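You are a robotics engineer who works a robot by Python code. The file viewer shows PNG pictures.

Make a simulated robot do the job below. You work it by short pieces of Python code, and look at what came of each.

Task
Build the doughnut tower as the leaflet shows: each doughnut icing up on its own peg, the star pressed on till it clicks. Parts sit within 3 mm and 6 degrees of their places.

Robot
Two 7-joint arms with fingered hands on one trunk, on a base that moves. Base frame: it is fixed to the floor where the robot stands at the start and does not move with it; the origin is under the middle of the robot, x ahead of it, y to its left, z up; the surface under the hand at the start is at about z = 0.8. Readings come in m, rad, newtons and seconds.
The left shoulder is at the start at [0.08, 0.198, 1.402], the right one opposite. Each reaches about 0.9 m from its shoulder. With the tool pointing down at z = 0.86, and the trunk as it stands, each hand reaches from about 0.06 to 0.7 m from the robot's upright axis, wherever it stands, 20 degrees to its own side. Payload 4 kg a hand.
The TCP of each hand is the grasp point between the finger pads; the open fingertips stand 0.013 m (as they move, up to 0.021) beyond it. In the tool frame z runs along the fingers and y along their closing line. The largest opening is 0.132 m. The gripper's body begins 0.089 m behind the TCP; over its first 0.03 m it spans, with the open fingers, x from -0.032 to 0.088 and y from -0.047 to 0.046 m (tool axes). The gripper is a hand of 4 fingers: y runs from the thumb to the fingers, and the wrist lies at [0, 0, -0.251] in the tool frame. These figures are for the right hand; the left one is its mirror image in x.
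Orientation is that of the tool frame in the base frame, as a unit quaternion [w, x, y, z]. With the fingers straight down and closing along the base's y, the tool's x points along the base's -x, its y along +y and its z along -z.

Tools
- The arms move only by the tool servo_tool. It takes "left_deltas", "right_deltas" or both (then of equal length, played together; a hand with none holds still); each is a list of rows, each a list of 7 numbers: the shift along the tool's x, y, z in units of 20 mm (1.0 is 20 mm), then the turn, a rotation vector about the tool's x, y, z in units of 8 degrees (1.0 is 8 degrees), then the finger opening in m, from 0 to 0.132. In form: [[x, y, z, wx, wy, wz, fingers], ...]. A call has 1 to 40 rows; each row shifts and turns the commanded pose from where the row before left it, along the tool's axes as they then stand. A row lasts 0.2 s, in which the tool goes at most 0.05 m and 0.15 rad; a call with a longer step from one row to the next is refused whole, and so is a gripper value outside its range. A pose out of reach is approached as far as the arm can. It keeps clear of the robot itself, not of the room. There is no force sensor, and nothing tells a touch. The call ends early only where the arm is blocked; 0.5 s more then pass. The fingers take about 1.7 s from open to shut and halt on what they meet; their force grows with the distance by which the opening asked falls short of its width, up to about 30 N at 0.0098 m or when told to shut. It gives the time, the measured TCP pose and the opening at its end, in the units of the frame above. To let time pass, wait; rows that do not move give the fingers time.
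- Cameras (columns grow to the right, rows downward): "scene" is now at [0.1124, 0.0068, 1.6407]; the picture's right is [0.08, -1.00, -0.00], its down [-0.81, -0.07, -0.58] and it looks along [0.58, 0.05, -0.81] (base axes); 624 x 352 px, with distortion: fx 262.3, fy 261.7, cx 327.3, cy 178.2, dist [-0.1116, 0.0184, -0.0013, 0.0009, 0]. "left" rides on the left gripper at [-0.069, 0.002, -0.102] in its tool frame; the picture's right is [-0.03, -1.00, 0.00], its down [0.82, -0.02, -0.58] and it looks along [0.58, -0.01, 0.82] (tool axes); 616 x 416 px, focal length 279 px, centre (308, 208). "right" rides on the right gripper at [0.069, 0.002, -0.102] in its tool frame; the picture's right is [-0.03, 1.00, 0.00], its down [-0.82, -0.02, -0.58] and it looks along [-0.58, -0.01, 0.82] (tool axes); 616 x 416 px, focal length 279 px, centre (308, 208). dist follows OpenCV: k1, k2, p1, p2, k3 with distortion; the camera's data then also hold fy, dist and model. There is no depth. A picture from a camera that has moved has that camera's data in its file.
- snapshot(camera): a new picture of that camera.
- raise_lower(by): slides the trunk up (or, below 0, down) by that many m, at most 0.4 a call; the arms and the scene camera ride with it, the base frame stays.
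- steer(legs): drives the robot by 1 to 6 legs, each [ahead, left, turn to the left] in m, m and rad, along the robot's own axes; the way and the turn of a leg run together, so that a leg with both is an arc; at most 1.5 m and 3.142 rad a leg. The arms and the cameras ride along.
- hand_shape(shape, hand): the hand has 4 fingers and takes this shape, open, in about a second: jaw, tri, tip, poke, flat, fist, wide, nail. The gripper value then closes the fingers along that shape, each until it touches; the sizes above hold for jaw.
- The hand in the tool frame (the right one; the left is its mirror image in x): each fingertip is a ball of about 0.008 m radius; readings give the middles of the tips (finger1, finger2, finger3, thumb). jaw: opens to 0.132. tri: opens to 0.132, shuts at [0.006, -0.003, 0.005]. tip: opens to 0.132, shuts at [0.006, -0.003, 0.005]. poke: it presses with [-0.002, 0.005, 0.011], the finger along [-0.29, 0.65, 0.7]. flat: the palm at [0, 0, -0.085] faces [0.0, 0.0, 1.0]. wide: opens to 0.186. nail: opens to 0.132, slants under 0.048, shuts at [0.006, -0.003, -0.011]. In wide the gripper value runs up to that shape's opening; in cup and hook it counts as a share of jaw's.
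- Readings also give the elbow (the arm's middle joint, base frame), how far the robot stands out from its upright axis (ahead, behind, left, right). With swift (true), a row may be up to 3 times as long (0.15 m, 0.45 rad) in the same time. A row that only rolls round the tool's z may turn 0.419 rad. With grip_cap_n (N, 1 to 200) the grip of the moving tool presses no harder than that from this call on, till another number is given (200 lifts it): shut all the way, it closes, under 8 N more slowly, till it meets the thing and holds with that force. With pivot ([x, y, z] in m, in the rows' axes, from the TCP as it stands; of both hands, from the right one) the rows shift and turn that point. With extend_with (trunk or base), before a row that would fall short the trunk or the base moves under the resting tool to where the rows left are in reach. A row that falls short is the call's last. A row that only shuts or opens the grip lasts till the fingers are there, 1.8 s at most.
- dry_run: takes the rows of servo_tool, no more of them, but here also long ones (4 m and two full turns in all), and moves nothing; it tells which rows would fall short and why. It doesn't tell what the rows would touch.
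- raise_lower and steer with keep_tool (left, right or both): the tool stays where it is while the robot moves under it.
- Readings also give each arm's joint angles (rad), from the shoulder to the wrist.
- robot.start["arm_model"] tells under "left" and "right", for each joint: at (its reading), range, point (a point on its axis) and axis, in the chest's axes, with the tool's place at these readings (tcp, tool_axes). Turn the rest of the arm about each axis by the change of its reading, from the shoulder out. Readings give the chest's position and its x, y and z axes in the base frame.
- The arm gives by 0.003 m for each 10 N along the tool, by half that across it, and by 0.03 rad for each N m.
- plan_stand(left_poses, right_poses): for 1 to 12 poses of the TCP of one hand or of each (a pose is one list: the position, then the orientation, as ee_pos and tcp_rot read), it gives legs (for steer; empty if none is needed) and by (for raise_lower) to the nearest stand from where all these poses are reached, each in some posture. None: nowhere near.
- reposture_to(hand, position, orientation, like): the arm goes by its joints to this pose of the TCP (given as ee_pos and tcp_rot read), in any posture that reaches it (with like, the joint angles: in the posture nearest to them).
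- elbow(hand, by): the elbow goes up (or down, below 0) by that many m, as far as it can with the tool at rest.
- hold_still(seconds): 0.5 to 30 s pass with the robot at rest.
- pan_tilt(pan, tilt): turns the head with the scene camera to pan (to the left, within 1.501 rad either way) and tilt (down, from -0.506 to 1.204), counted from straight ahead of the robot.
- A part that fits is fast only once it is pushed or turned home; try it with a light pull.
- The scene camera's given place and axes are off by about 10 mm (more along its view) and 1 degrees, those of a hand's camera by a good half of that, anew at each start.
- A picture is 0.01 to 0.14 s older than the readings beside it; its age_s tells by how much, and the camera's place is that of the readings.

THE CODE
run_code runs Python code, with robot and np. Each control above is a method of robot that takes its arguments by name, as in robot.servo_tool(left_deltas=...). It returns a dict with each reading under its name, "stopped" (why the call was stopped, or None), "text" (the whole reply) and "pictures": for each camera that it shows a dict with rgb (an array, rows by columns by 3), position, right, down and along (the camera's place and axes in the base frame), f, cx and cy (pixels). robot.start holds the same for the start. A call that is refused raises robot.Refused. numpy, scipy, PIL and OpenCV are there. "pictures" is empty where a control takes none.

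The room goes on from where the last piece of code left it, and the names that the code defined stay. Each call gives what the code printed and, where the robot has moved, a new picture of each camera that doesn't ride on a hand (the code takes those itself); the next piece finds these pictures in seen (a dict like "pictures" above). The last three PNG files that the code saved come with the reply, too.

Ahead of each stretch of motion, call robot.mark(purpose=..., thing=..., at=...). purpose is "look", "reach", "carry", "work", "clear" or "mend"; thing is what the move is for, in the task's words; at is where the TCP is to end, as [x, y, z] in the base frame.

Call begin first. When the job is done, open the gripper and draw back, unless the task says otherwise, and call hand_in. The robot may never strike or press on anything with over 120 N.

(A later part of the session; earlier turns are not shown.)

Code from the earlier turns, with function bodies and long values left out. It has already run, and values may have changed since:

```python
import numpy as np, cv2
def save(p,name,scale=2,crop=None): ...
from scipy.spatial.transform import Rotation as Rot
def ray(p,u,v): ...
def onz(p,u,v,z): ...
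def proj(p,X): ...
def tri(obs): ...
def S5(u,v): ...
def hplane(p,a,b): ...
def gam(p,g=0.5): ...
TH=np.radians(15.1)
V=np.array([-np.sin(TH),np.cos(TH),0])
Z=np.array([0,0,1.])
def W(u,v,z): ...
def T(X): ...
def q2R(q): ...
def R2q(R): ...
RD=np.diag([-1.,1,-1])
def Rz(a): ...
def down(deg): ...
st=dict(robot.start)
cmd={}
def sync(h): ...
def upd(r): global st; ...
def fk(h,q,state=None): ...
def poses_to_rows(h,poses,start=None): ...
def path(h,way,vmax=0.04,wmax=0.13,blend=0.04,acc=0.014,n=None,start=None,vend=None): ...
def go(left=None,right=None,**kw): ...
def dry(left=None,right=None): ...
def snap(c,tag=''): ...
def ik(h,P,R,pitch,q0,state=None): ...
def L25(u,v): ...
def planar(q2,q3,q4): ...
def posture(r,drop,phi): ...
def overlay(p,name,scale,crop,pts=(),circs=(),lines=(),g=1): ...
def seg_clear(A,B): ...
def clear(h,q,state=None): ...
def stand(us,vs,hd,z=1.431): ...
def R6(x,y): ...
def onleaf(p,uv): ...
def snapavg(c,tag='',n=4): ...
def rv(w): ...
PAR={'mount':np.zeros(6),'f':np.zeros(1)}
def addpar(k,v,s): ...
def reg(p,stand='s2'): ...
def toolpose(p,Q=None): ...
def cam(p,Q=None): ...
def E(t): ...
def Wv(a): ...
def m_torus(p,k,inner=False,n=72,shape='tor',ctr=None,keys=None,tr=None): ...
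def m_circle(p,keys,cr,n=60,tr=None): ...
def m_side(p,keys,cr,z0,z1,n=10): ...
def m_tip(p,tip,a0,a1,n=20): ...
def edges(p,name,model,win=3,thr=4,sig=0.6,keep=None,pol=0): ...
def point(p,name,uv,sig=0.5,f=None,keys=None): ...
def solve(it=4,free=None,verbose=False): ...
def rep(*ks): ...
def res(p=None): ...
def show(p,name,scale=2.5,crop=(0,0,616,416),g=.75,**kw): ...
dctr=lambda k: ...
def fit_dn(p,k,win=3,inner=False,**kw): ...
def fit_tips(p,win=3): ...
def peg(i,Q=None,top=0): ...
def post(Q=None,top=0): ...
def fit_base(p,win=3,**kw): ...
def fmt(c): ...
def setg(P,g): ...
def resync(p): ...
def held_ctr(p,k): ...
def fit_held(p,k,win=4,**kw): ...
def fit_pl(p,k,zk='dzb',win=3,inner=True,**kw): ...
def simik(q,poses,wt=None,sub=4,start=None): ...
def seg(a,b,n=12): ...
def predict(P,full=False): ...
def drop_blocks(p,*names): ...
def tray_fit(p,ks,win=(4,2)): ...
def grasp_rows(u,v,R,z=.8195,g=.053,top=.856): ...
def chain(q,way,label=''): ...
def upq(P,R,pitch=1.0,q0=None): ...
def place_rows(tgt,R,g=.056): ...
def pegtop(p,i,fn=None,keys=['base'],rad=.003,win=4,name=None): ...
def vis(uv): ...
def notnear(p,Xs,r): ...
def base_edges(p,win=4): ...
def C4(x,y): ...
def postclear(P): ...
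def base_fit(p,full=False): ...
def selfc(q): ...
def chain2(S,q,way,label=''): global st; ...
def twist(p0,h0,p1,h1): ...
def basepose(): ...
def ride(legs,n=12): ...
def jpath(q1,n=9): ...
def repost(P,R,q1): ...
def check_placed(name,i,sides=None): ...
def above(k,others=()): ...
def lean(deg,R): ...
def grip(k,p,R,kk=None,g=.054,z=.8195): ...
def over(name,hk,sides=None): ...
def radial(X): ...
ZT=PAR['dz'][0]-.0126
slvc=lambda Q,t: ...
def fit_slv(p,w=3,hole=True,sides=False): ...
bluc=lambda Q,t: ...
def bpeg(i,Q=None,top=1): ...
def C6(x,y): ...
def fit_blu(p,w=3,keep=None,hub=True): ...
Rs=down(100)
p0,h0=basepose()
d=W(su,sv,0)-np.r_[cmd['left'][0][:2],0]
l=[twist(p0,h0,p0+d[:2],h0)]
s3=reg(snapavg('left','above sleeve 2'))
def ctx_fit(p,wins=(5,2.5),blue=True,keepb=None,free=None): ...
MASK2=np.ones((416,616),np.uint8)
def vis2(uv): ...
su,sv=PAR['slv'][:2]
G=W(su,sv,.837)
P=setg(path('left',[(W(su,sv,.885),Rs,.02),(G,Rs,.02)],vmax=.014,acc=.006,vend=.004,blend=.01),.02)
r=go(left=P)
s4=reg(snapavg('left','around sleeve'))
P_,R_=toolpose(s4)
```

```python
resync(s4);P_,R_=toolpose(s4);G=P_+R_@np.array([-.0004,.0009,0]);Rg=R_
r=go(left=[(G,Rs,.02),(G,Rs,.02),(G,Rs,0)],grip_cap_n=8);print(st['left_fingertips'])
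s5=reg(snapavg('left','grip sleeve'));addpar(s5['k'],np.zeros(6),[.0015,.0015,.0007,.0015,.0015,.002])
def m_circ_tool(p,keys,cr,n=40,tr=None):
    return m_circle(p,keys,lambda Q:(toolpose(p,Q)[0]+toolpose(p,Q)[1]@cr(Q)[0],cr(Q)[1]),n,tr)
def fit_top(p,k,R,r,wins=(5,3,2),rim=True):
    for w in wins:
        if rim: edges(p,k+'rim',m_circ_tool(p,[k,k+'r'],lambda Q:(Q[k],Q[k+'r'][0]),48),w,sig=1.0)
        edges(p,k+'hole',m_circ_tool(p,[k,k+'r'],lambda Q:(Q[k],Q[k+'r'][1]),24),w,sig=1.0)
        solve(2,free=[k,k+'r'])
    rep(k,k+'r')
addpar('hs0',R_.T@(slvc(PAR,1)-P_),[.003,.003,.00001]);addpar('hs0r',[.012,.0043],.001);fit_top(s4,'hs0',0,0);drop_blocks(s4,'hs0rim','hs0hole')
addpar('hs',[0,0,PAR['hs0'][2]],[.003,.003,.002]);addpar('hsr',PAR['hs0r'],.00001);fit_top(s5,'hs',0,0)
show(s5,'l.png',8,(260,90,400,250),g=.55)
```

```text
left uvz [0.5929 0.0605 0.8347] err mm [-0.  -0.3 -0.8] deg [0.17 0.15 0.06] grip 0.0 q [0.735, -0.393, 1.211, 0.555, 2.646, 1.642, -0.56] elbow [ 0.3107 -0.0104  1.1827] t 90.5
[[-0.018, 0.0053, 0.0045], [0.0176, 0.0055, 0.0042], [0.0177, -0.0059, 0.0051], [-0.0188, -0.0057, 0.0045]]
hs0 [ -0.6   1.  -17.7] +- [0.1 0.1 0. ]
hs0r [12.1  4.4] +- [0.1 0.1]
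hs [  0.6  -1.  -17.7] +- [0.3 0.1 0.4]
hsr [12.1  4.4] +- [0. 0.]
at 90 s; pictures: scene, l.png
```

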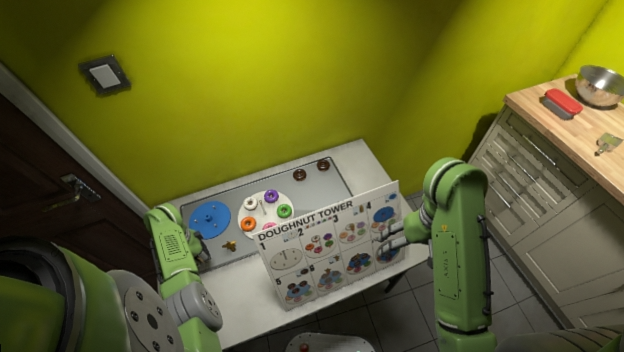

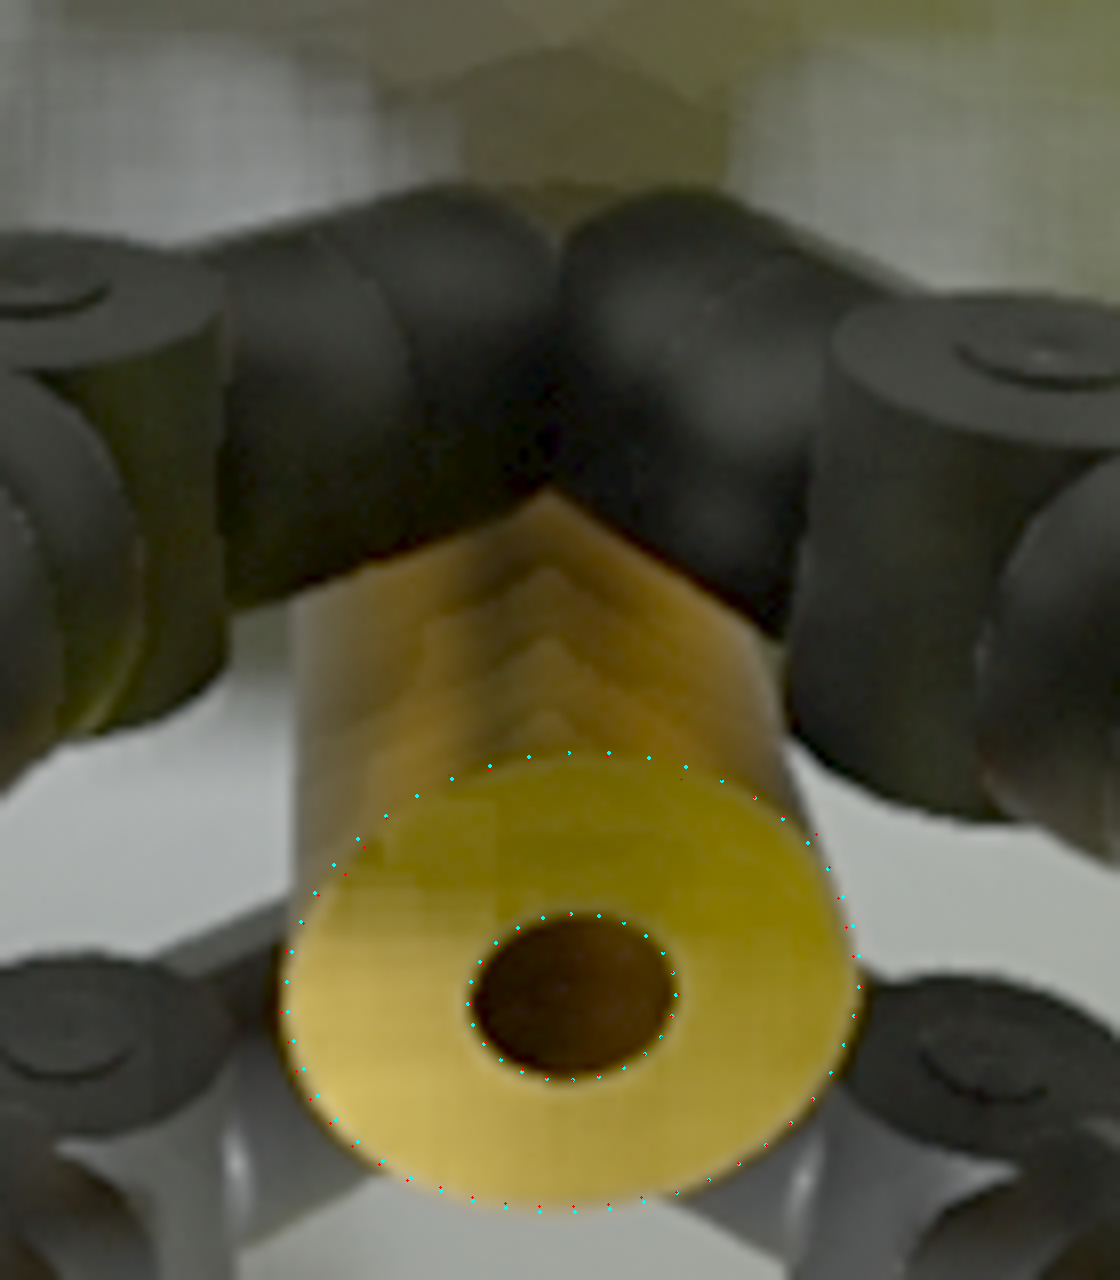

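```python
def track(pa_,pb_,uvs,half=9):
    A=cv2.cvtColor(pa_['rgb'],cv2.COLOR_RGB2GRAY);B=cv2.cvtColor(pb_['rgb'],cv2.COLOR_RGB2GRAY)
    pts=np.array(uvs,np.float32)[:,None];n,s,e=cv2.calcOpticalFlowPyrLK(A,B,pts,None,winSize=(2*half+1,2*half+1),maxLevel=1,criteria=(3,50,.001));return n[:,0]-pts[:,0]
uvs=[(284,345),(278,393),(286,280),(347,392),(230,20),(520,28),(228,90),(600,139)]
print(track(s4,s5,uvs))
for w in (3,2):
    for p in (s4,s5):
        edges(p,'plate',m_circle(p,['base'],lambda Q:(post(Q),Q['base'][3]),40,tr=(60,150)),w,sig=1.0,pol=-1,keep=vis2)
        fit_pl(p,'orange2',win=w,inner=False,keep=lambda uv:uv[:,1]>375);fit_blu(p,w,keep=lambda uv:(uv[:,0]>540)&(uv[:,1]<160),hub=False)
    solve(2,free=[s4['k'],s5['k']])
for p in (s4,s5):
    P_,R_=toolpose(p);print(T(P_),'orig bottom in tool',(R_.T@(slvc(PAR,0)-P_)*1000).round(2),'orig top',(R_.T@(slvc(PAR,1)-P_)*1000).round(2))
# tilted cylinder in the tool frame: top xyz, slope x, slope y
def m_cyl_side(p,k,R,l0,l1,n=14):
    c=cam(p);P_,R_=toolpose(p);o=R_.T@(c['position']-P_);q=PAR[k];a=np.array([q[3],q[4],1]);a/=np.linalg.norm(a)
    v=q[:3]-o;v=v-a*(v@a);D_=np.linalg.norm(v);v/=D_;s=np.cross(a,v);e0=R/D_
    e=np.r_[np.tile(s*np.sqrt(1-e0*e0)-v*e0,(n,1)),np.tile(-s*np.sqrt(1-e0*e0)-v*e0,(n,1))];l=np.tile(np.linspace(l0,l1,n),2)
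    def f(Q): P_,R_=toolpose(p,Q);q=Q[k];return P_+(q[:3]+np.outer(l,[q[3],q[4],1])+R*e)@R_.T
    return [k],f,e@R_.T
def m_cyl_rim(p,k,R,l=0,n=48,tr=(0,360)):
    t=np.radians(np.linspace(*tr,n,endpoint=False));e=np.c_[np.cos(t),np.sin(t),0*t];R0=toolpose(p)[1]
    def f(Q): P_,R_=toolpose(p,Q);q=Q[k];X=q[:3]+l*np.array([q[3],q[4],1])+R*e;X[:,2]-=R*(e[:,0]*q[3]+e[:,1]*q[4]);return P_+X@R_.T
    return [k],f,e@R0.T
def fit_cyl(p,k,init,R=.012,r=.00442,l1=.022,zs=.001):
    addpar(k,init,[.003,.003,zs,.05,.05])
    for w in (4,2.5,1.5):
        edges(p,k+'rim',m_cyl_rim(p,k,R),w,sig=.6,thr=3);edges(p,k+'hole',m_cyl_rim(p,k,r,n=32),w,sig=.6);edges(p,k+'side',m_cyl_side(p,k,R,.002,l1),w,sig=.6,thr=3);solve(2,free=[k])
    rep(k);q=PAR[k];print('  at tips',((q[:2]+q[3:]*(.005-q[2]))*1000).round(2),'bottom',((q[:2]+q[3:]*.0496)*1000).round(2))
drop_blocks(s5,'hsrim','hshole')
fit_cyl(s4,'c4',[*PAR['hs0'],0,0]);fit_cyl(s5,'c5',[*PAR['hs'],0,0]);show(s5,'l.png',8,(260,90,400,250),g=.55);drop_blocks(s4,'c4rim','c4hole','c4side')
```

```text
[[  1.0843  -0.1135]
 [  1.0495  -0.3873]
 [  0.7577  -0.1954]
 [  0.1526  -0.4047]
 [ 13.9949 -46.4105]
 [  7.3569   5.0152]
 [  2.3958 -25.1442]
 [ -2.7514   1.0249]]
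[0.5938 0.0608 0.8357] orig bottom in tool [-0.28  0.73 31.96] orig top [ -0.39   0.98 -17.6 ]
[0.5926 0.0615 0.836 ] orig bottom in tool [ 0.59 -0.17 32.25] orig top [  0.53  -0.11 -17.31]
c4 [ -0.9   1.  -18.1  -9.2  -2.8] +- [0.1 0.  0.2 7.  4.5]
  at tips [-1.08  0.97] bottom [-1.32  0.9 ]
c5 [  0.2  -1.  -18.2  -4.9  20.9] +- [0.2 0.  0.2 7.3 4.5]
  at tips [ 0.09 -0.47] bottom [-0.04  0.08]
at 90 s; pictures: l.png
```

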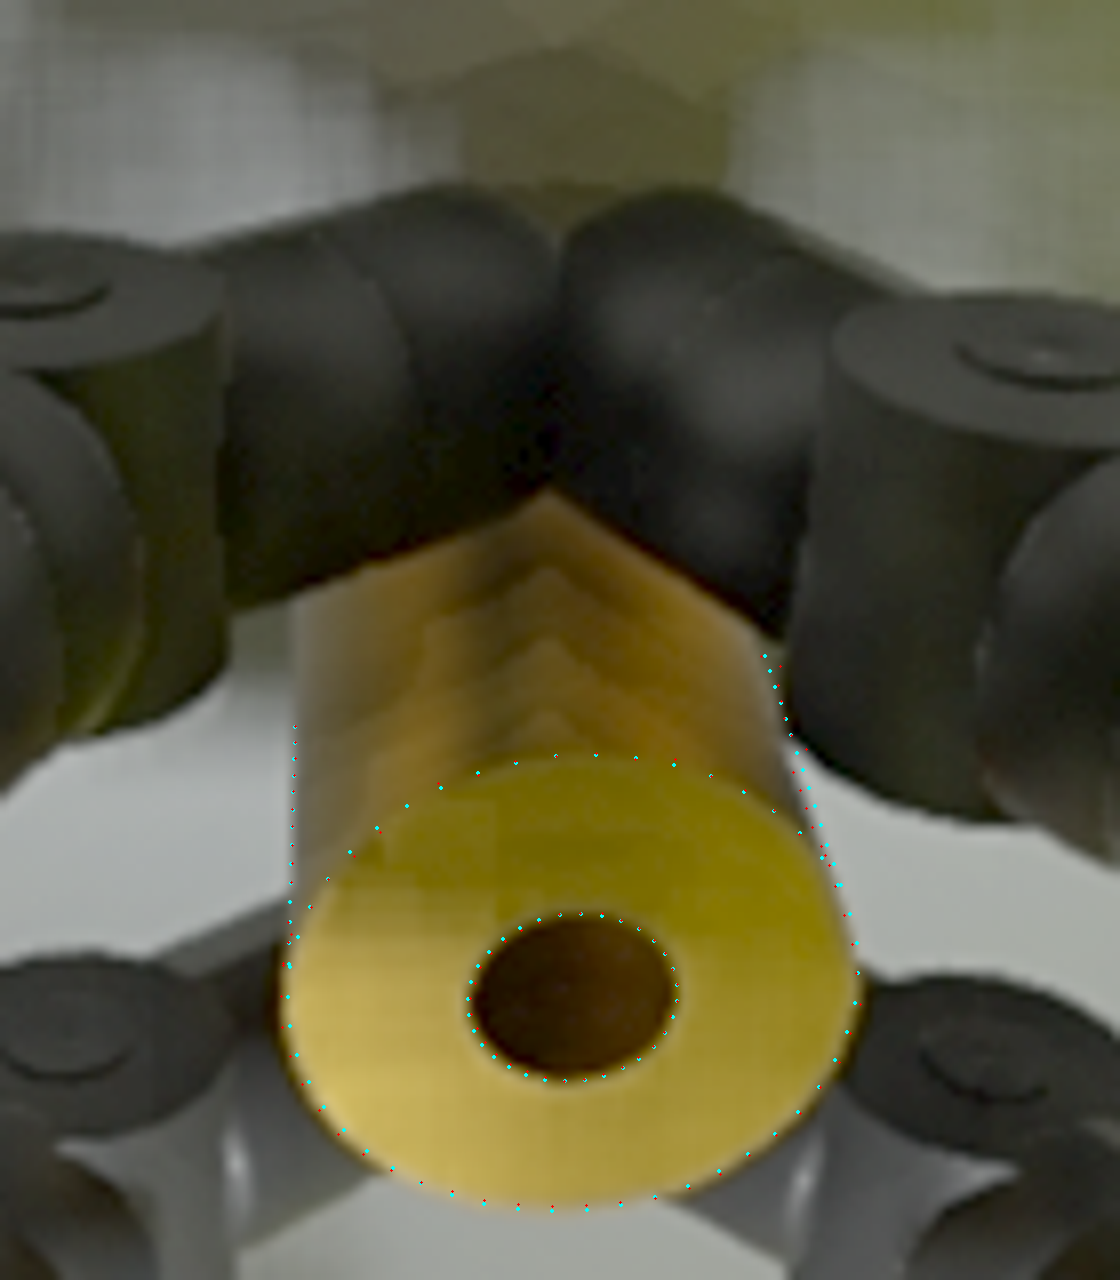

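```python
def selfmin(P): return min((selfc(x) for x in simik(st['left_joint angles'],P,start=tuple(cmd['left'][:2]))),key=lambda a:a[2])
def upright(k,R):
    q=PAR[k];a=R@np.array([q[3],q[4],1]);a/=np.linalg.norm(a);return rv(np.cross(a,-Z))@R
resync(s5);cmd['left'][2]=0;g0=cmd['left'][0]
Rp_=upright('c5',Rs);bot=np.array([.0003,0,.032]);top=post(top=1)
Pa=top+Z*.011-Rp_@bot
robot.mark(purpose='carry',thing='sleeve',at=list(post()-Rp_@bot))
P=path('left',[(g0+Z*.03,Rs,0),(W(.66,-.02,.955),Rp_,0),(Pa+Z*.014,Rp_,0),(Pa,Rp_,0)],vmax=.035,acc=.007,vend=.005,blend=.03);print(len(P),selfmin(P));predict(P)
r=go(left=P);print(st['left_fingertips'])
s6=reg(snapavg('left','sleeve over post'));addpar(s6['k'],np.zeros(6),[.0015,.0015,.0007,.0015,.0015,.002])
fit_cyl(s6,'c6',PAR['c5'])
show(s6,'l.png',pts=[peg(i,top=1) for i in range(5)]+[post(top=1),post()],circs=[(post(),PAR['base'][3])])
```

```text
15 [0.024 0.15  0.058]
pred q [ 0.16 -0.05  1.21  0.46  2.5   1.94 -0.13] sum 1.61 min clear {'up': 0.142, 'el': 0.09, 'fore': 0.094, 'wr': 0.138, 'cam': 0.156}
left uvz [ 0.6751 -0.1828  0.9495] err mm [ 0.3 -1.3 -0.6] deg [ 0.01 -0.07 -0.09] grip 0.0 q [0.157, -0.056, 1.187, 0.49, 2.499, 1.951, -0.131] elbow [ 0.3783 -0.0833  1.2217] t 93.7
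[[-0.018, 0.0037, 0.005], [0.0182, 0.004, 0.0037], [0.0177, -0.0041, 0.0045], [-0.0191, -0.0044, 0.005]]
c6 [  0.3  -0.7 -18.1  39.9  42.8] +- [ 0.2  0.1  0.4 14.4  8.8]
  at tips [1.27 0.3 ] bottom [2.33 1.43]
at 94 s; pictures: scene, l.png
```

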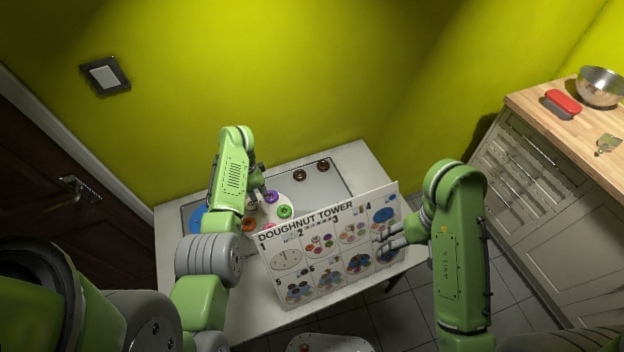

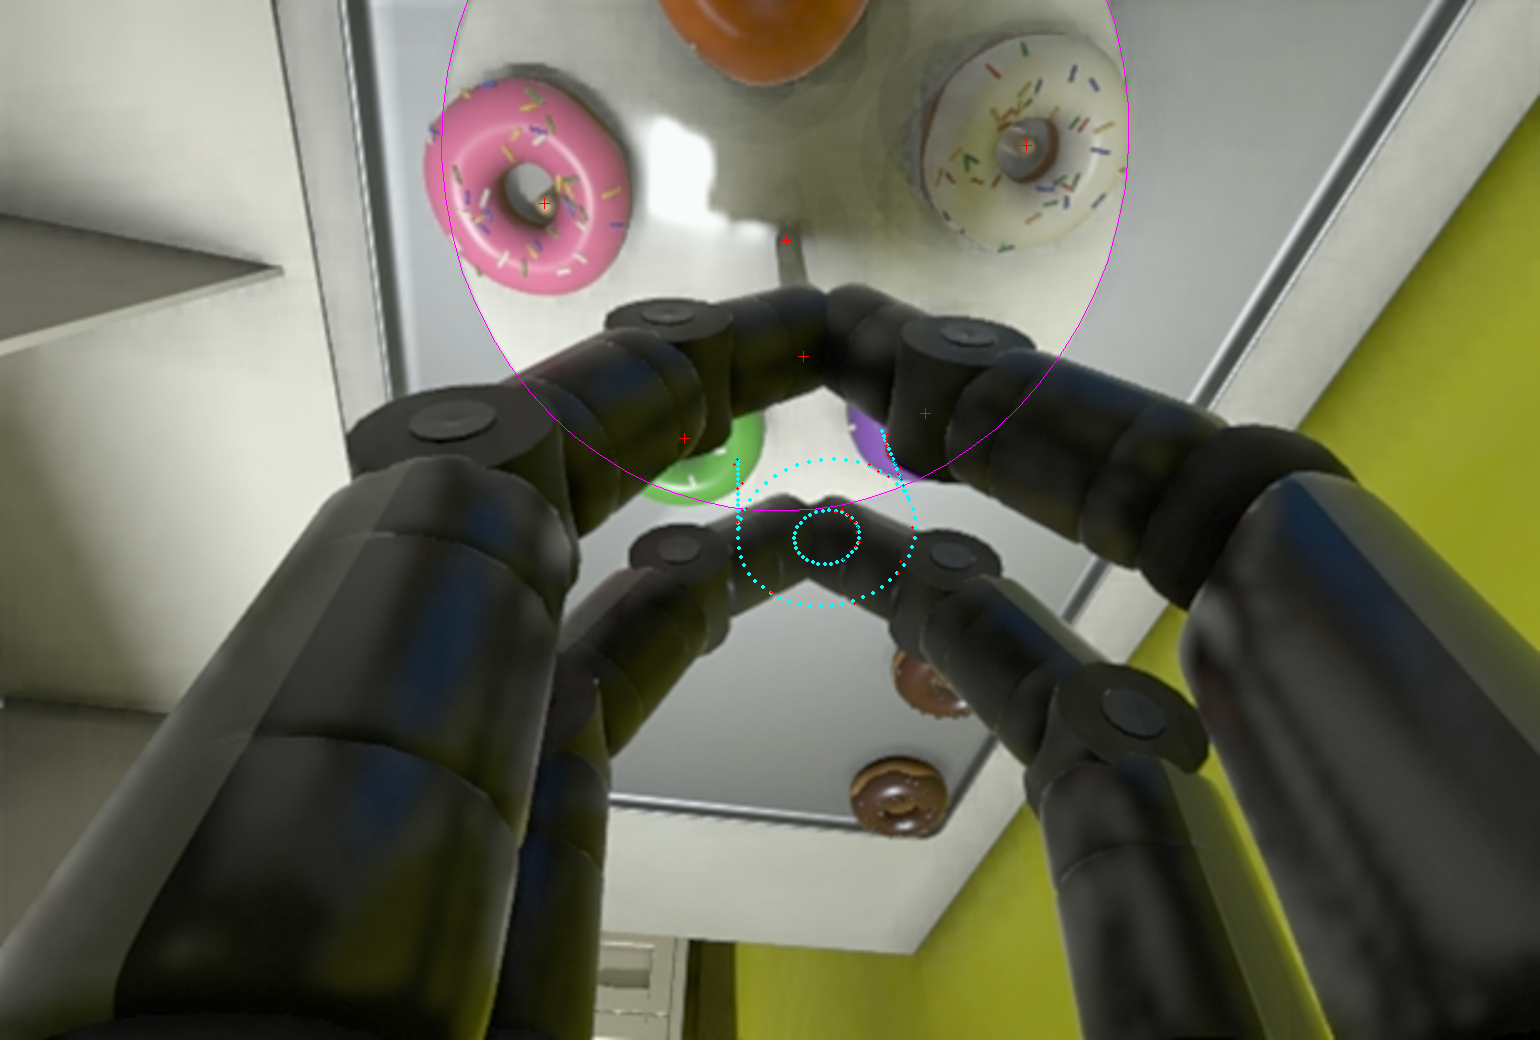

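```python
drop_blocks(s6,'c6rim','c6hole','c6side')
sc=snapavg('scene');save(gam(sc,.8),'s.png',8,(150,150,340,290))
print(proj(sc,slvc(PAR,1)),proj(sc,slvc(PAR,0)),proj(sc,W(.5945,-.04,.85)))
```

```text
[[199.2029 252.3785]] [[205.0206 257.37  ]] [[229.0046 241.6271]]
at 94 s; pictures: s.png
```

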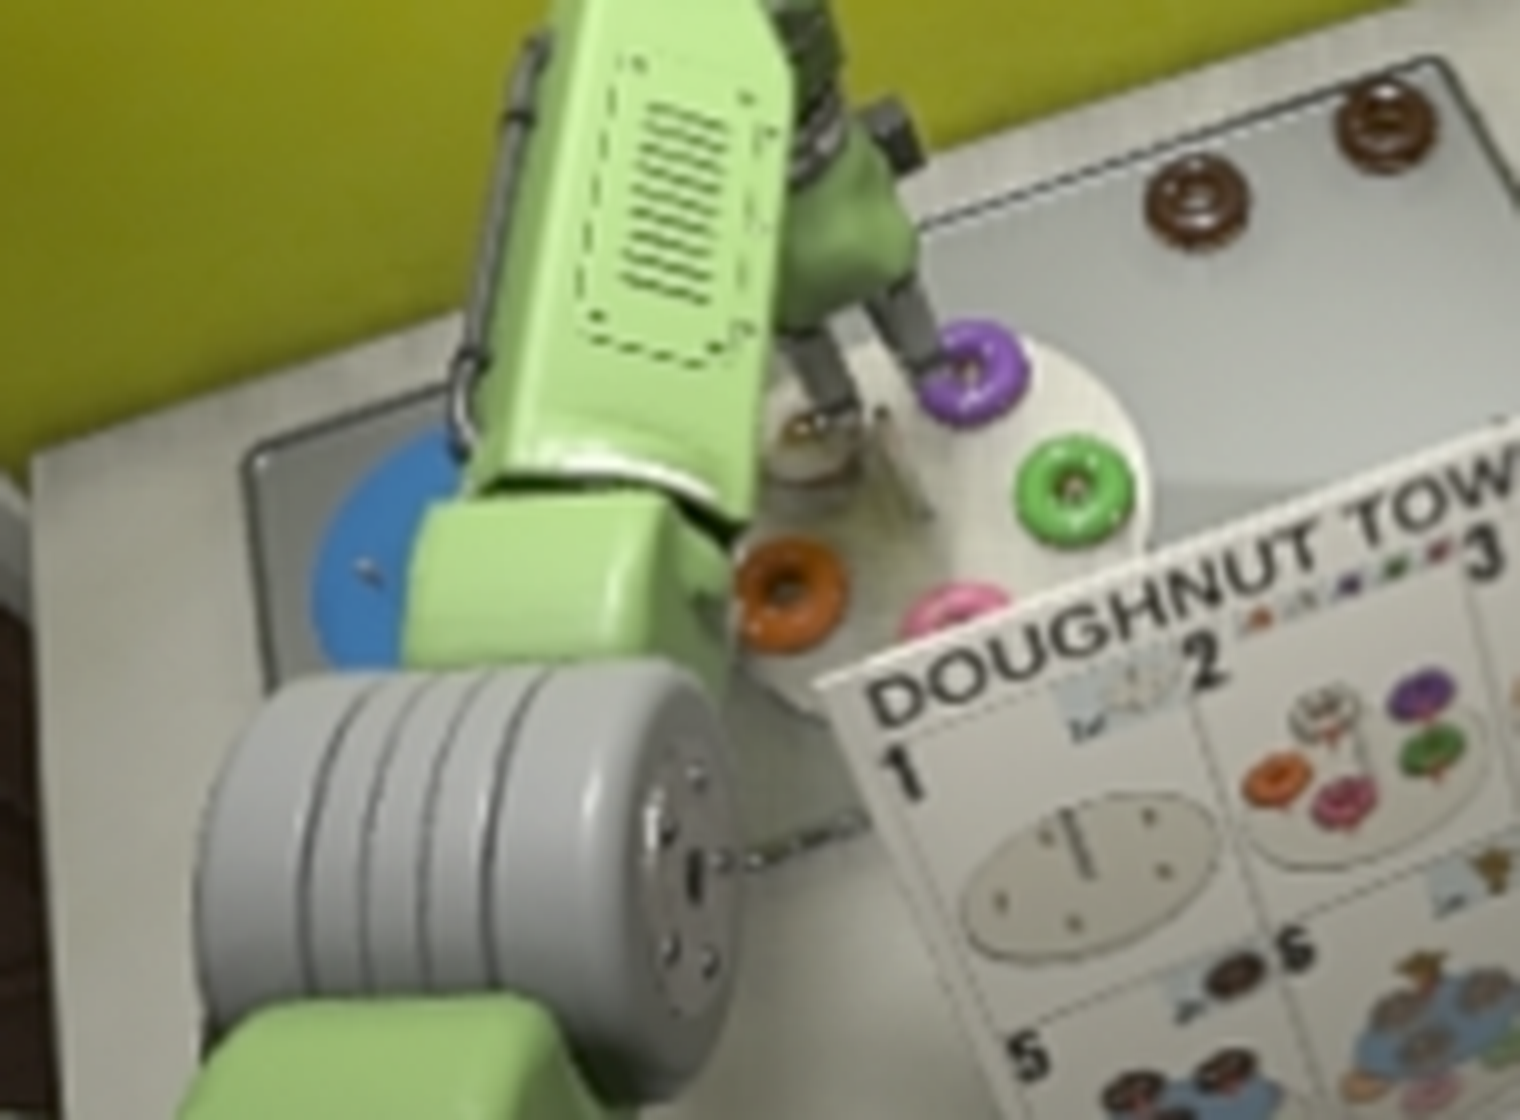

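```python
resync(s6);cmd['left'][2]=0;g0=cmd['left'][0]
PIN=np.array([-.018,0,0])
Pa=W(su,sv,.905)-Rs@PIN
robot.mark(purpose='mend',thing='sleeve (not held; go back for it)',at=list(W(su,sv,.842)-Rs@PIN))
P=setg(path('left',[(W(.645,-.02,.95),Rs,.04),(Pa+Z*.012,Rs,.04),(Pa,Rs,.04)],vmax=.04,acc=.009,vend=.007,blend=.03),.04);print(len(P),selfmin(P));predict(P)
r=go(left=P);print(st['left_fingertips'])
s7=reg(snapavg('left','above sleeve 3'));addpar(s7['k'],np.zeros(6),[.0015,.0015,.0007,.0015,.0015,.002])
show(s7,'l.png',circs=[(slvc(PAR,0),PAR['slv'][3]),(slvc(PAR,1),PAR['slv'][3]),(post(),PAR['base'][3]),(bluc(PAR,0),PAR['blu'][3])])
```

```text
11 [0.013 0.145 0.046]
pred q [ 0.69 -0.52  1.4   0.65  2.55  1.86 -0.61] sum 1.53 min clear {'up': 0.144, 'el': 0.089, 'fore': 0.093, 'wr': 0.132, 'cam': 0.155}
left uvz [0.5966 0.0433 0.9047] err mm [ 0.6  0.  -0.3] deg [-0.16  0.01 -0.19] grip 0.0391 q [0.693, -0.51, 1.365, 0.695, 2.545, 1.88, -0.63] elbow [ 0.2948 -0.0147  1.1969] t 96.3
[[-0.0177, 0.0279, 0.0058], [0.0186, 0.0274, 0.0057], [0.018, -0.0288, 0.0054], [-0.019, -0.0285, 0.0055]]
at 96 s; pictures: scene, l.png
```

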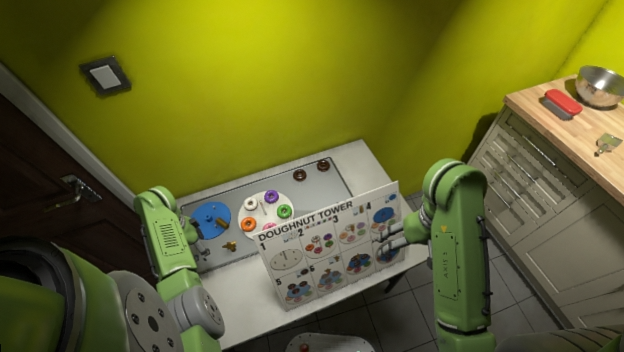

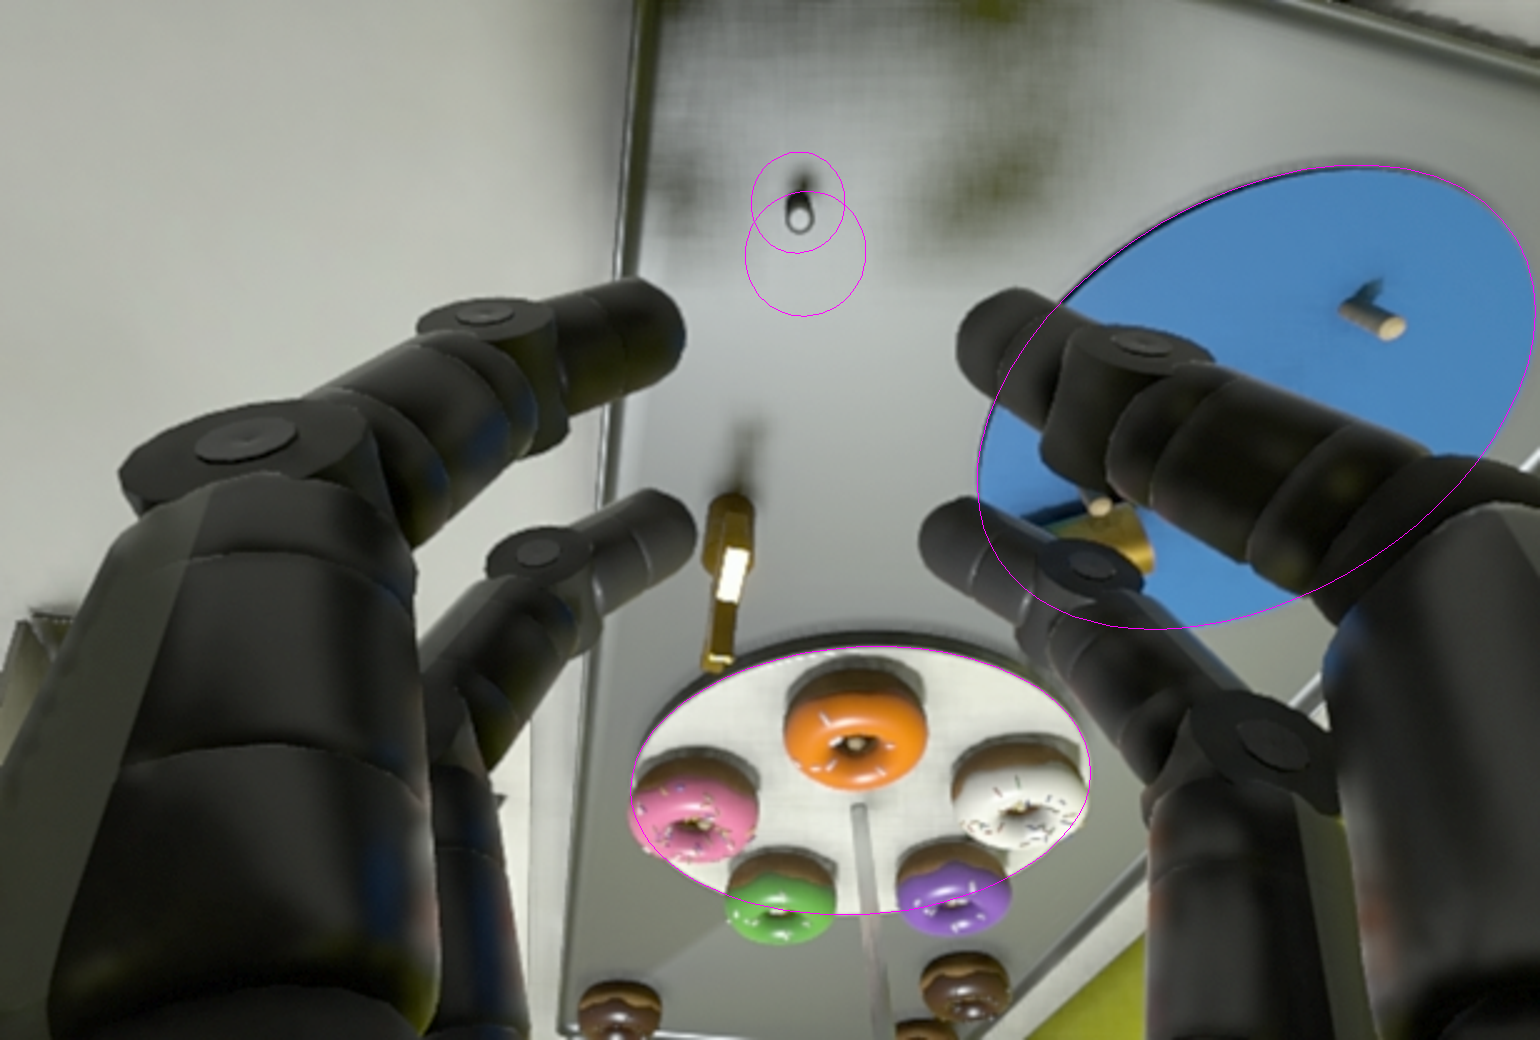

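```python
ctx_fit(s7);rep(s7['k']);res(s7)
sc=snapavg('scene',n=8);save(gam(sc,.8),'s.png',16,(180,190,260,270))
show(s7,'l.png',9,(370,160,520,270),g=.6,pts=[bpeg(i,top=t) for i in range(3) for t in (0,1)])
c=cam(s7);print('pin',T(onz(c,*L25(798,200),ZT)));o,d=ray(c,*L25(800,219));print(T(o+d*(PAR['slv'][1]-o@V)/(d@V)))
```

```text
shot48 [-0.1  0.4  0.5  0.   0.2 -0.4] +- [0.3 0.3 0.3 1.3 1.4 1.3]
{(48, 'plate'): (51, 0.11), (48, 'blurim'): (37, 0.27)}
pin [0.5926 0.0623 0.8036]
[0.5929 0.061  0.8185]
at 96 s; pictures: s.png, l.png
```

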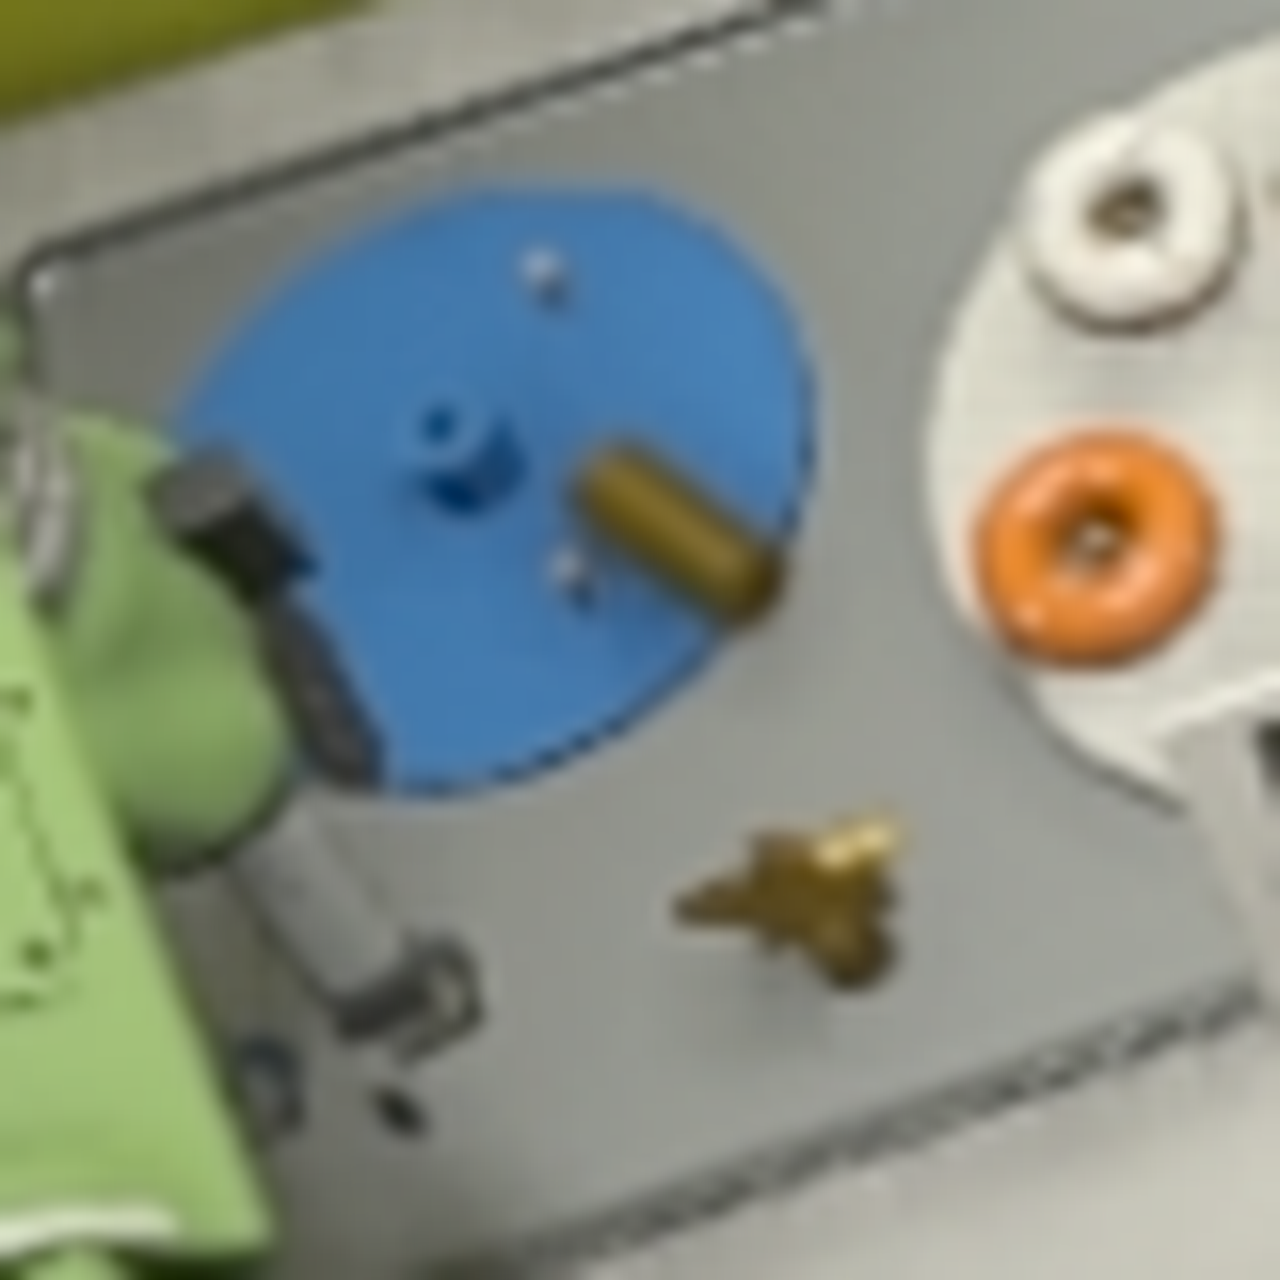

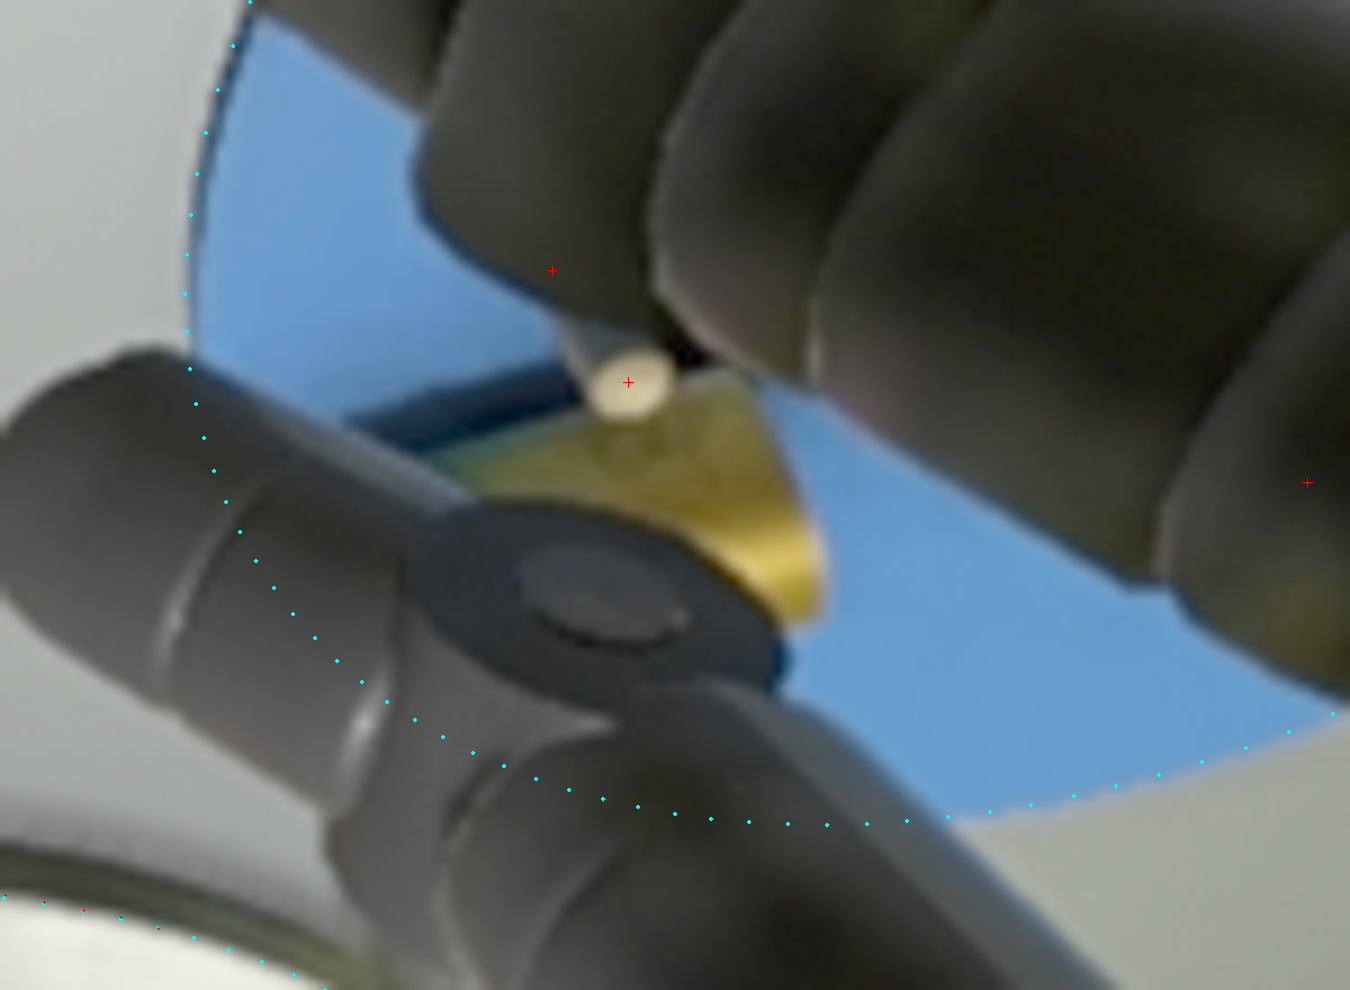

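```python
def S16(x,y): return (180+x/16-.5,190+y/16-.5)
zb=bluc(PAR,0)[2]
offs=[]
for X,uv in ((bluc(PAR,1),(440,425)),(bpeg(0),(568,570)),(bpeg(1),(541,268))):
    offs.append(X-onz(sc,*S16(*uv),X[2]));print(T(offs[-1]))
off=np.mean(offs,0)
eA=onz(sc,*S16(603,474),zb+.012)+off;eB=onz(sc,*S16(752,592),zb+.012)+off
print(T(eA),T(eB),np.linalg.norm(eA-eB),np.degrees(np.arctan2(*T(eB-eA)[1::-1])))
c=cam(s7);print('end from left cam',T(onz(c,370+790/9-.5,160+505/9-.5,zb+.012)))
mid=(eA+eB)/2;ax=(eB-eA)/np.linalg.norm(eB-eA);lat=np.cross(Z,ax)
for n,X in (('peg0',bpeg(0)),('peg1',bpeg(1)),('hub',bluc(PAR,1)),('star',W(.5945,-.04,.85))): print(n,'axial',round((X-mid)@ax,4),'lateral',round((X-mid)@lat,4))
print(st['left_joint angles'],T(fk('left',st['left_joint angles'])[0][1]))
```

```text
[ 0.0084 -0.0009  0.    ]
[ 0.01   -0.0001  0.    ]
[ 0.0101 -0.0005 -0.    ]
[ 0.7236 -0.0102  0.819 ] [ 0.6808 -0.0369  0.819 ] 0.05041766368464101 -148.05965018760776
end from left cam [ 0.7238 -0.0121  0.819 ]
peg0 axial -0.0104 lateral -0.022
peg1 axial -0.0751 lateral 0.0275
hub axial -0.057 lateral -0.0159
star axial 0.1001 lateral -0.043
[0.693, -0.51, 1.365, 0.695, 2.545, 1.88, -0.63] [ 0.2298 -0.0296  1.4283]
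at 96 s; pictures: none, as the robot has not moved
```

```python
def tilt(psi,a):   # camera toward psi; a>0: wrist leans toward psi, a<0: away from it
    return Rz(TH+np.radians(psi))@rv([0,np.radians(a),0])@RD
R=tilt(212,25);print(T(-R[:,2]),T(-R[:,0]))
PIN=np.array([-.018,0,.005])
def simway(way,q=None,start=None,label='',show_=False):
    q=st['left_joint angles'] if q is None else q
    if start is None: t=fk('left',q);start=(t[2],t[3],0)
    P=path('left',way,start=start,wmax=.14);Q=simik(q,P,start=start[:2],sub=5)
    err=max(np.linalg.norm(fk('left',x)[2]-p[0])+.1*np.linalg.norm(Rot.from_matrix(fk('left',x)[3]@p[1].T).as_rotvec()) for x,p in zip(Q,P))
    Qa=np.array(Q);print(label,len(P),'end',Q[-1].round(2),'err',round(err,3),'leaf',round(min(min(clear('left',x).values()) for x in Q),3),'self',min((selfc(x) for x in Q),key=lambda a:a[2]),'q5',Qa[:,4].min().round(2),Qa[:,4].max().round(2),'q6min',Qa[:,5].min().round(2),'q7',Qa[:,6].min().round(2),Qa[:,6].max().round(2),'maxstep',np.abs(np.diff(Qa,axis=0)).max().round(2))
    return Q[-1]
def at(Xp,R): return (Xp-R@PIN,R,0)
Xp=mid+ax*.008
for al in (25,30):
  qg=simway([at(W(.66,.02,.92),tilt(156,al/2)),at(Xp+Z*.05,tilt(212,al)),at(Xp,tilt(212,al))],label='grasp %d'%al)
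  Xt=post(top=1)+Z*.043
  for gw in (90,105,120,140):
    for dirn in (1,-1):
        pe_=gw+180 if dirn>0 else gw-180
        way=[at(Xp+Z*.05,tilt(212,al)),at(Xp+Z*.12,tilt(212+(pe_-212)*.33,0)),at((Xp+Xt)/2+Z*.07,tilt(212+(pe_-212)*.67,-20)),at(Xt+Z*.01,tilt(pe_,al-90)),at(Xt,tilt(pe_,al-90))]
        q=simway(way,qg,label=' gw %d dir %d'%(gw,dirn));simway([at(post()+Z*.058,tilt(pe_,al-90))],q,label='      down')
```

```text
[-0.3584 -0.224   0.9063] [-0.7686 -0.4803 -0.4226]
grasp 25 18 end [ 0.37 -0.17  0.76  0.82  2.48  1.27  2.  ] err 0.0 leaf 0.046 self [0.017 0.146 0.05 ] q5 2.46 2.71 q6min 1.27 q7 -0.58 2.0 maxstep 0.2
 gw 90 dir 1 17 end [ 0.87  0.32 -0.04  1.34  3.22  2.56  1.98] err 0.104 leaf 0.048 self [0.042 0.183 0.09 ] q5 2.45 3.22 q6min 1.32 q7 1.77 2.04 maxstep 0.65
      down 6 end [ 0.73  0.31 -0.12  1.19  3.51  2.09  2.14] err 0.07 leaf 0.125 self [0.112 0.235 0.176] q5 3.23 3.51 q6min 2.09 q7 1.97 2.14 maxstep 0.11
 gw 90 dir -1 43 end [ 0.56  0.08  0.03  1.64  3.57  2.06 -3.69] err 0.136 leaf 0.048 self [-0.029  0.164  0.034] q5 2.46 3.58 q6min 1.32 q7 -3.69 1.97 maxstep 0.82
      down 7 end [ 0.63  0.19 -0.07  1.33  3.59  1.98 -3.96] err 0.093 leaf 0.081 self [0.092 0.205 0.143] q5 3.58 3.6 q6min 1.98 q7 -3.96 -3.7 maxstep 0.05
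 gw 105 dir 1 18 end [0.86 0.11 0.01 1.47 3.55 2.08 2.39] err 0.102 leaf 0.048 self [0.042 0.183 0.089] q5 2.45 3.55 q6min 1.32 q7 1.84 2.39 maxstep 0.83
      down 5 end [ 0.72  0.11 -0.05  1.33  3.73  1.76  2.45] err 0.052 leaf 0.125 self [0.091 0.209 0.144] q5 3.56 3.73 q6min 1.76 q7 2.39 2.45 maxstep 0.09
 gw 105 dir -1 41 end [ 0.54 -0.1   0.19  1.68  3.67  1.74 -3.38] err 0.129 leaf 0.048 self [-0.026  0.166  0.036] q5 2.42 3.67 q6min 1.3 q7 -3.38 1.97 maxstep 0.96
      down 7 end [ 0.62  0.04  0.14  1.24  3.78  1.65 -3.7 ] err 0.07 leaf 0.076 self [0.069 0.192 0.117] q5 3.67 3.78 q6min 1.64 q7 -3.7 -3.39 maxstep 0.42
 gw 120 dir 1 20 end [ 0.85 -0.13  0.21  1.57  3.68  1.78  2.73] err 0.113 leaf 0.048 self [0.042 0.183 0.09 ] q5 2.44 3.68 q6min 1.32 q7 1.89 2.73 maxstep 0.64
      down 6 end [ 0.68 -0.02 -0.13  1.57  3.88  1.42  2.74] err 0.049 leaf 0.109 self [0.075 0.194 0.122] q5 3.69 3.88 q6min 1.42 q7 2.74 2.76 maxstep 0.09
 gw 120 dir -1 39 end [ 0.2  -0.32  0.31  1.83  3.57  1.17 -2.73] err 0.183 leaf 0.005 self [-0.041  0.17   0.04 ] q5 2.38 3.57 q6min 1.04 q7 -2.73 1.97 maxstep 0.61
      down 8 end [ 0.49 -0.07 -0.17  1.82  3.81  1.28 -3.21] err 0.113 leaf 0.007 self [0.058 0.192 0.108] q5 3.57 3.81 q6min 1.19 q7 -3.21 -2.75 maxstep 0.09
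 gw 140 dir 1 22 end [ 0.75 -0.34  0.1   1.91  3.76  1.29  3.16] err 0.111 leaf 0.048 self [0.038 0.159 0.074] q5 2.44 3.76 q6min 1.29 q7 1.91 3.16 maxstep 0.48
      down 6 end [ 0.49 -0.2  -0.17  1.81  3.96  0.85  3.24] err 0.057 leaf 0.051 self [0.048 0.171 0.088] q5 3.77 3.96 q6min 0.85 q7 3.16 3.24 maxstep 0.11
 gw 140 dir -1 37 end [-0.14 -1.01  1.27  0.9   2.87  0.02 -1.34] err 0.147 leaf -0.047 self [-0.053  0.176  0.046] q5 2.31 2.87 q6min 0.02 q7 -1.4 1.97 maxstep 0.3
      down 6 end [-0.09 -0.95  1.21  0.74  2.86 -0.16 -1.27] err 0.143 leaf -0.048 self [-0.057  0.21   0.08 ] q5 2.86 2.88 q6min -0.16 q7 -1.32 -1.27 maxstep 0.04
grasp 30 18 end [ 0.34 -0.22  0.76  0.86  2.42  1.2   2.1 ] err 0.0 leaf 0.035 self [0.017 0.146 0.05 ] q5 2.41 2.76 q6min 1.2 q7 -0.59 2.1 maxstep 0.22
 gw 90 dir 1 17 end [0.77 0.14 0.28 1.2  3.29 2.35 2.16] err 0.085 leaf 0.037 self [0.034 0.182 0.082] q5 2.4 3.29 q6min 1.24 q7 1.78 2.16 maxstep 0.55
      down 6 end [ 0.7   0.51 -0.21  0.95  3.51  1.94  2.13] err 0.036 leaf 0.122 self [0.122 0.239 0.187] q5 3.29 3.51 q6min 1.94 q7 2.13 2.17 maxstep 0.15
 gw 90 dir -1 43 end [ 0.54  0.04  0.18  1.51  3.49  2.05 -3.69] err 0.121 leaf 0.037 self [-0.027  0.166  0.036] q5 2.4 3.5 q6min 1.24 q7 -3.69 2.07 maxstep 0.8
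      down 6 end [ 0.61  0.22 -0.1   1.37  3.52  1.97 -3.92] err 0.081 leaf 0.088 self [0.101 0.211 0.154] q5 3.5 3.52 q6min 1.97 q7 -3.92 -3.7 maxstep 0.07
 gw 105 dir 1 18 end [0.81 0.02 0.25 1.44 3.43 2.13 2.5 ] err 0.104 leaf 0.037 self [0.034 0.182 0.082] q5 2.4 3.43 q6min 1.24 q7 1.85 2.5 maxstep 0.4
      down 6 end [ 0.69  0.12 -0.11  1.44  3.64  1.75  2.53] err 0.051 leaf 0.12 self [0.093 0.21  0.147] q5 3.44 3.64 q6min 1.75 q7 2.5 2.53 maxstep 0.1
 gw 105 dir -1 41 end [ 0.51 -0.05  0.13  1.73  3.57  1.77 -3.34] err 0.118 leaf 0.037 self [-0.035  0.164  0.034] q5 2.4 3.57 q6min 1.23 q7 -3.34 2.07 maxstep 0.76
      down 6 end [ 0.58  0.23 -0.21  1.46  3.68  1.63 -3.6 ] err 0.072 leaf 0.073 self [0.09  0.204 0.141] q5 3.57 3.68 q6min 1.63 q7 -3.6 -3.35 maxstep 0.17
 gw 120 dir 1 20 end [ 0.78  0.06 -0.07  1.73  3.58  1.77  2.84] err 0.102 leaf 0.037 self [0.034 0.182 0.082] q5 2.4 3.58 q6min 1.24 q7 1.92 2.84 maxstep 0.74
      down 5 end [ 0.65 -0.   -0.14  1.61  3.77  1.42  2.84] err 0.043 leaf 0.109 self [0.079 0.197 0.128] q5 3.6 3.77 q6min 1.42 q7 2.83 2.85 maxstep 0.1
 gw 120 dir -1 39 end [ 0.35 -0.21  0.18  1.87  3.53  1.38 -2.89] err 0.131 leaf 0.036 self [-0.038  0.167  0.037] q5 2.38 3.53 q6min 1.14 q7 -2.89 2.07 maxstep 1.18
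      down 7 end [ 0.5  -0.07 -0.13  1.78  3.72  1.33 -3.2 ] err 0.089 leaf 0.033 self [0.063 0.191 0.111] q5 3.54 3.72 q6min 1.32 q7 -3.2 -2.91 maxstep 0.07
 gw 140 dir 1 21 end [ 0.75 -0.33  0.12  1.92  3.63  1.38  3.2 ] err 0.113 leaf 0.037 self [0.04  0.161 0.076] q5 2.4 3.63 q6min 1.24 q7 1.98 3.2 maxstep 0.46
      down 6 end [ 0.5  -0.15 -0.23  1.84  3.81  0.91  3.32] err 0.046 leaf 0.057 self [0.042 0.164 0.079] q5 3.63 3.81 q6min 0.91 q7 3.21 3.32 maxstep 0.25
 gw 140 dir -1 37 end [-0.09 -0.29 -0.1   2.    3.05  0.66 -1.86] err 0.139 leaf -0.047 self [-0.051  0.177  0.047] q5 2.31 3.05 q6min 0.66 q7 -1.86 2.07 maxstep 0.97
      down 6 end [-0.02 -0.26 -0.15  1.88  3.26  0.52 -2.02] err 0.128 leaf -0.048 self [0.03  0.201 0.093] q5 3.06 3.26 q6min 0.52 q7 -2.02 -1.87 maxstep 0.06
at 96 s; pictures: none, as the robot has not moved
```

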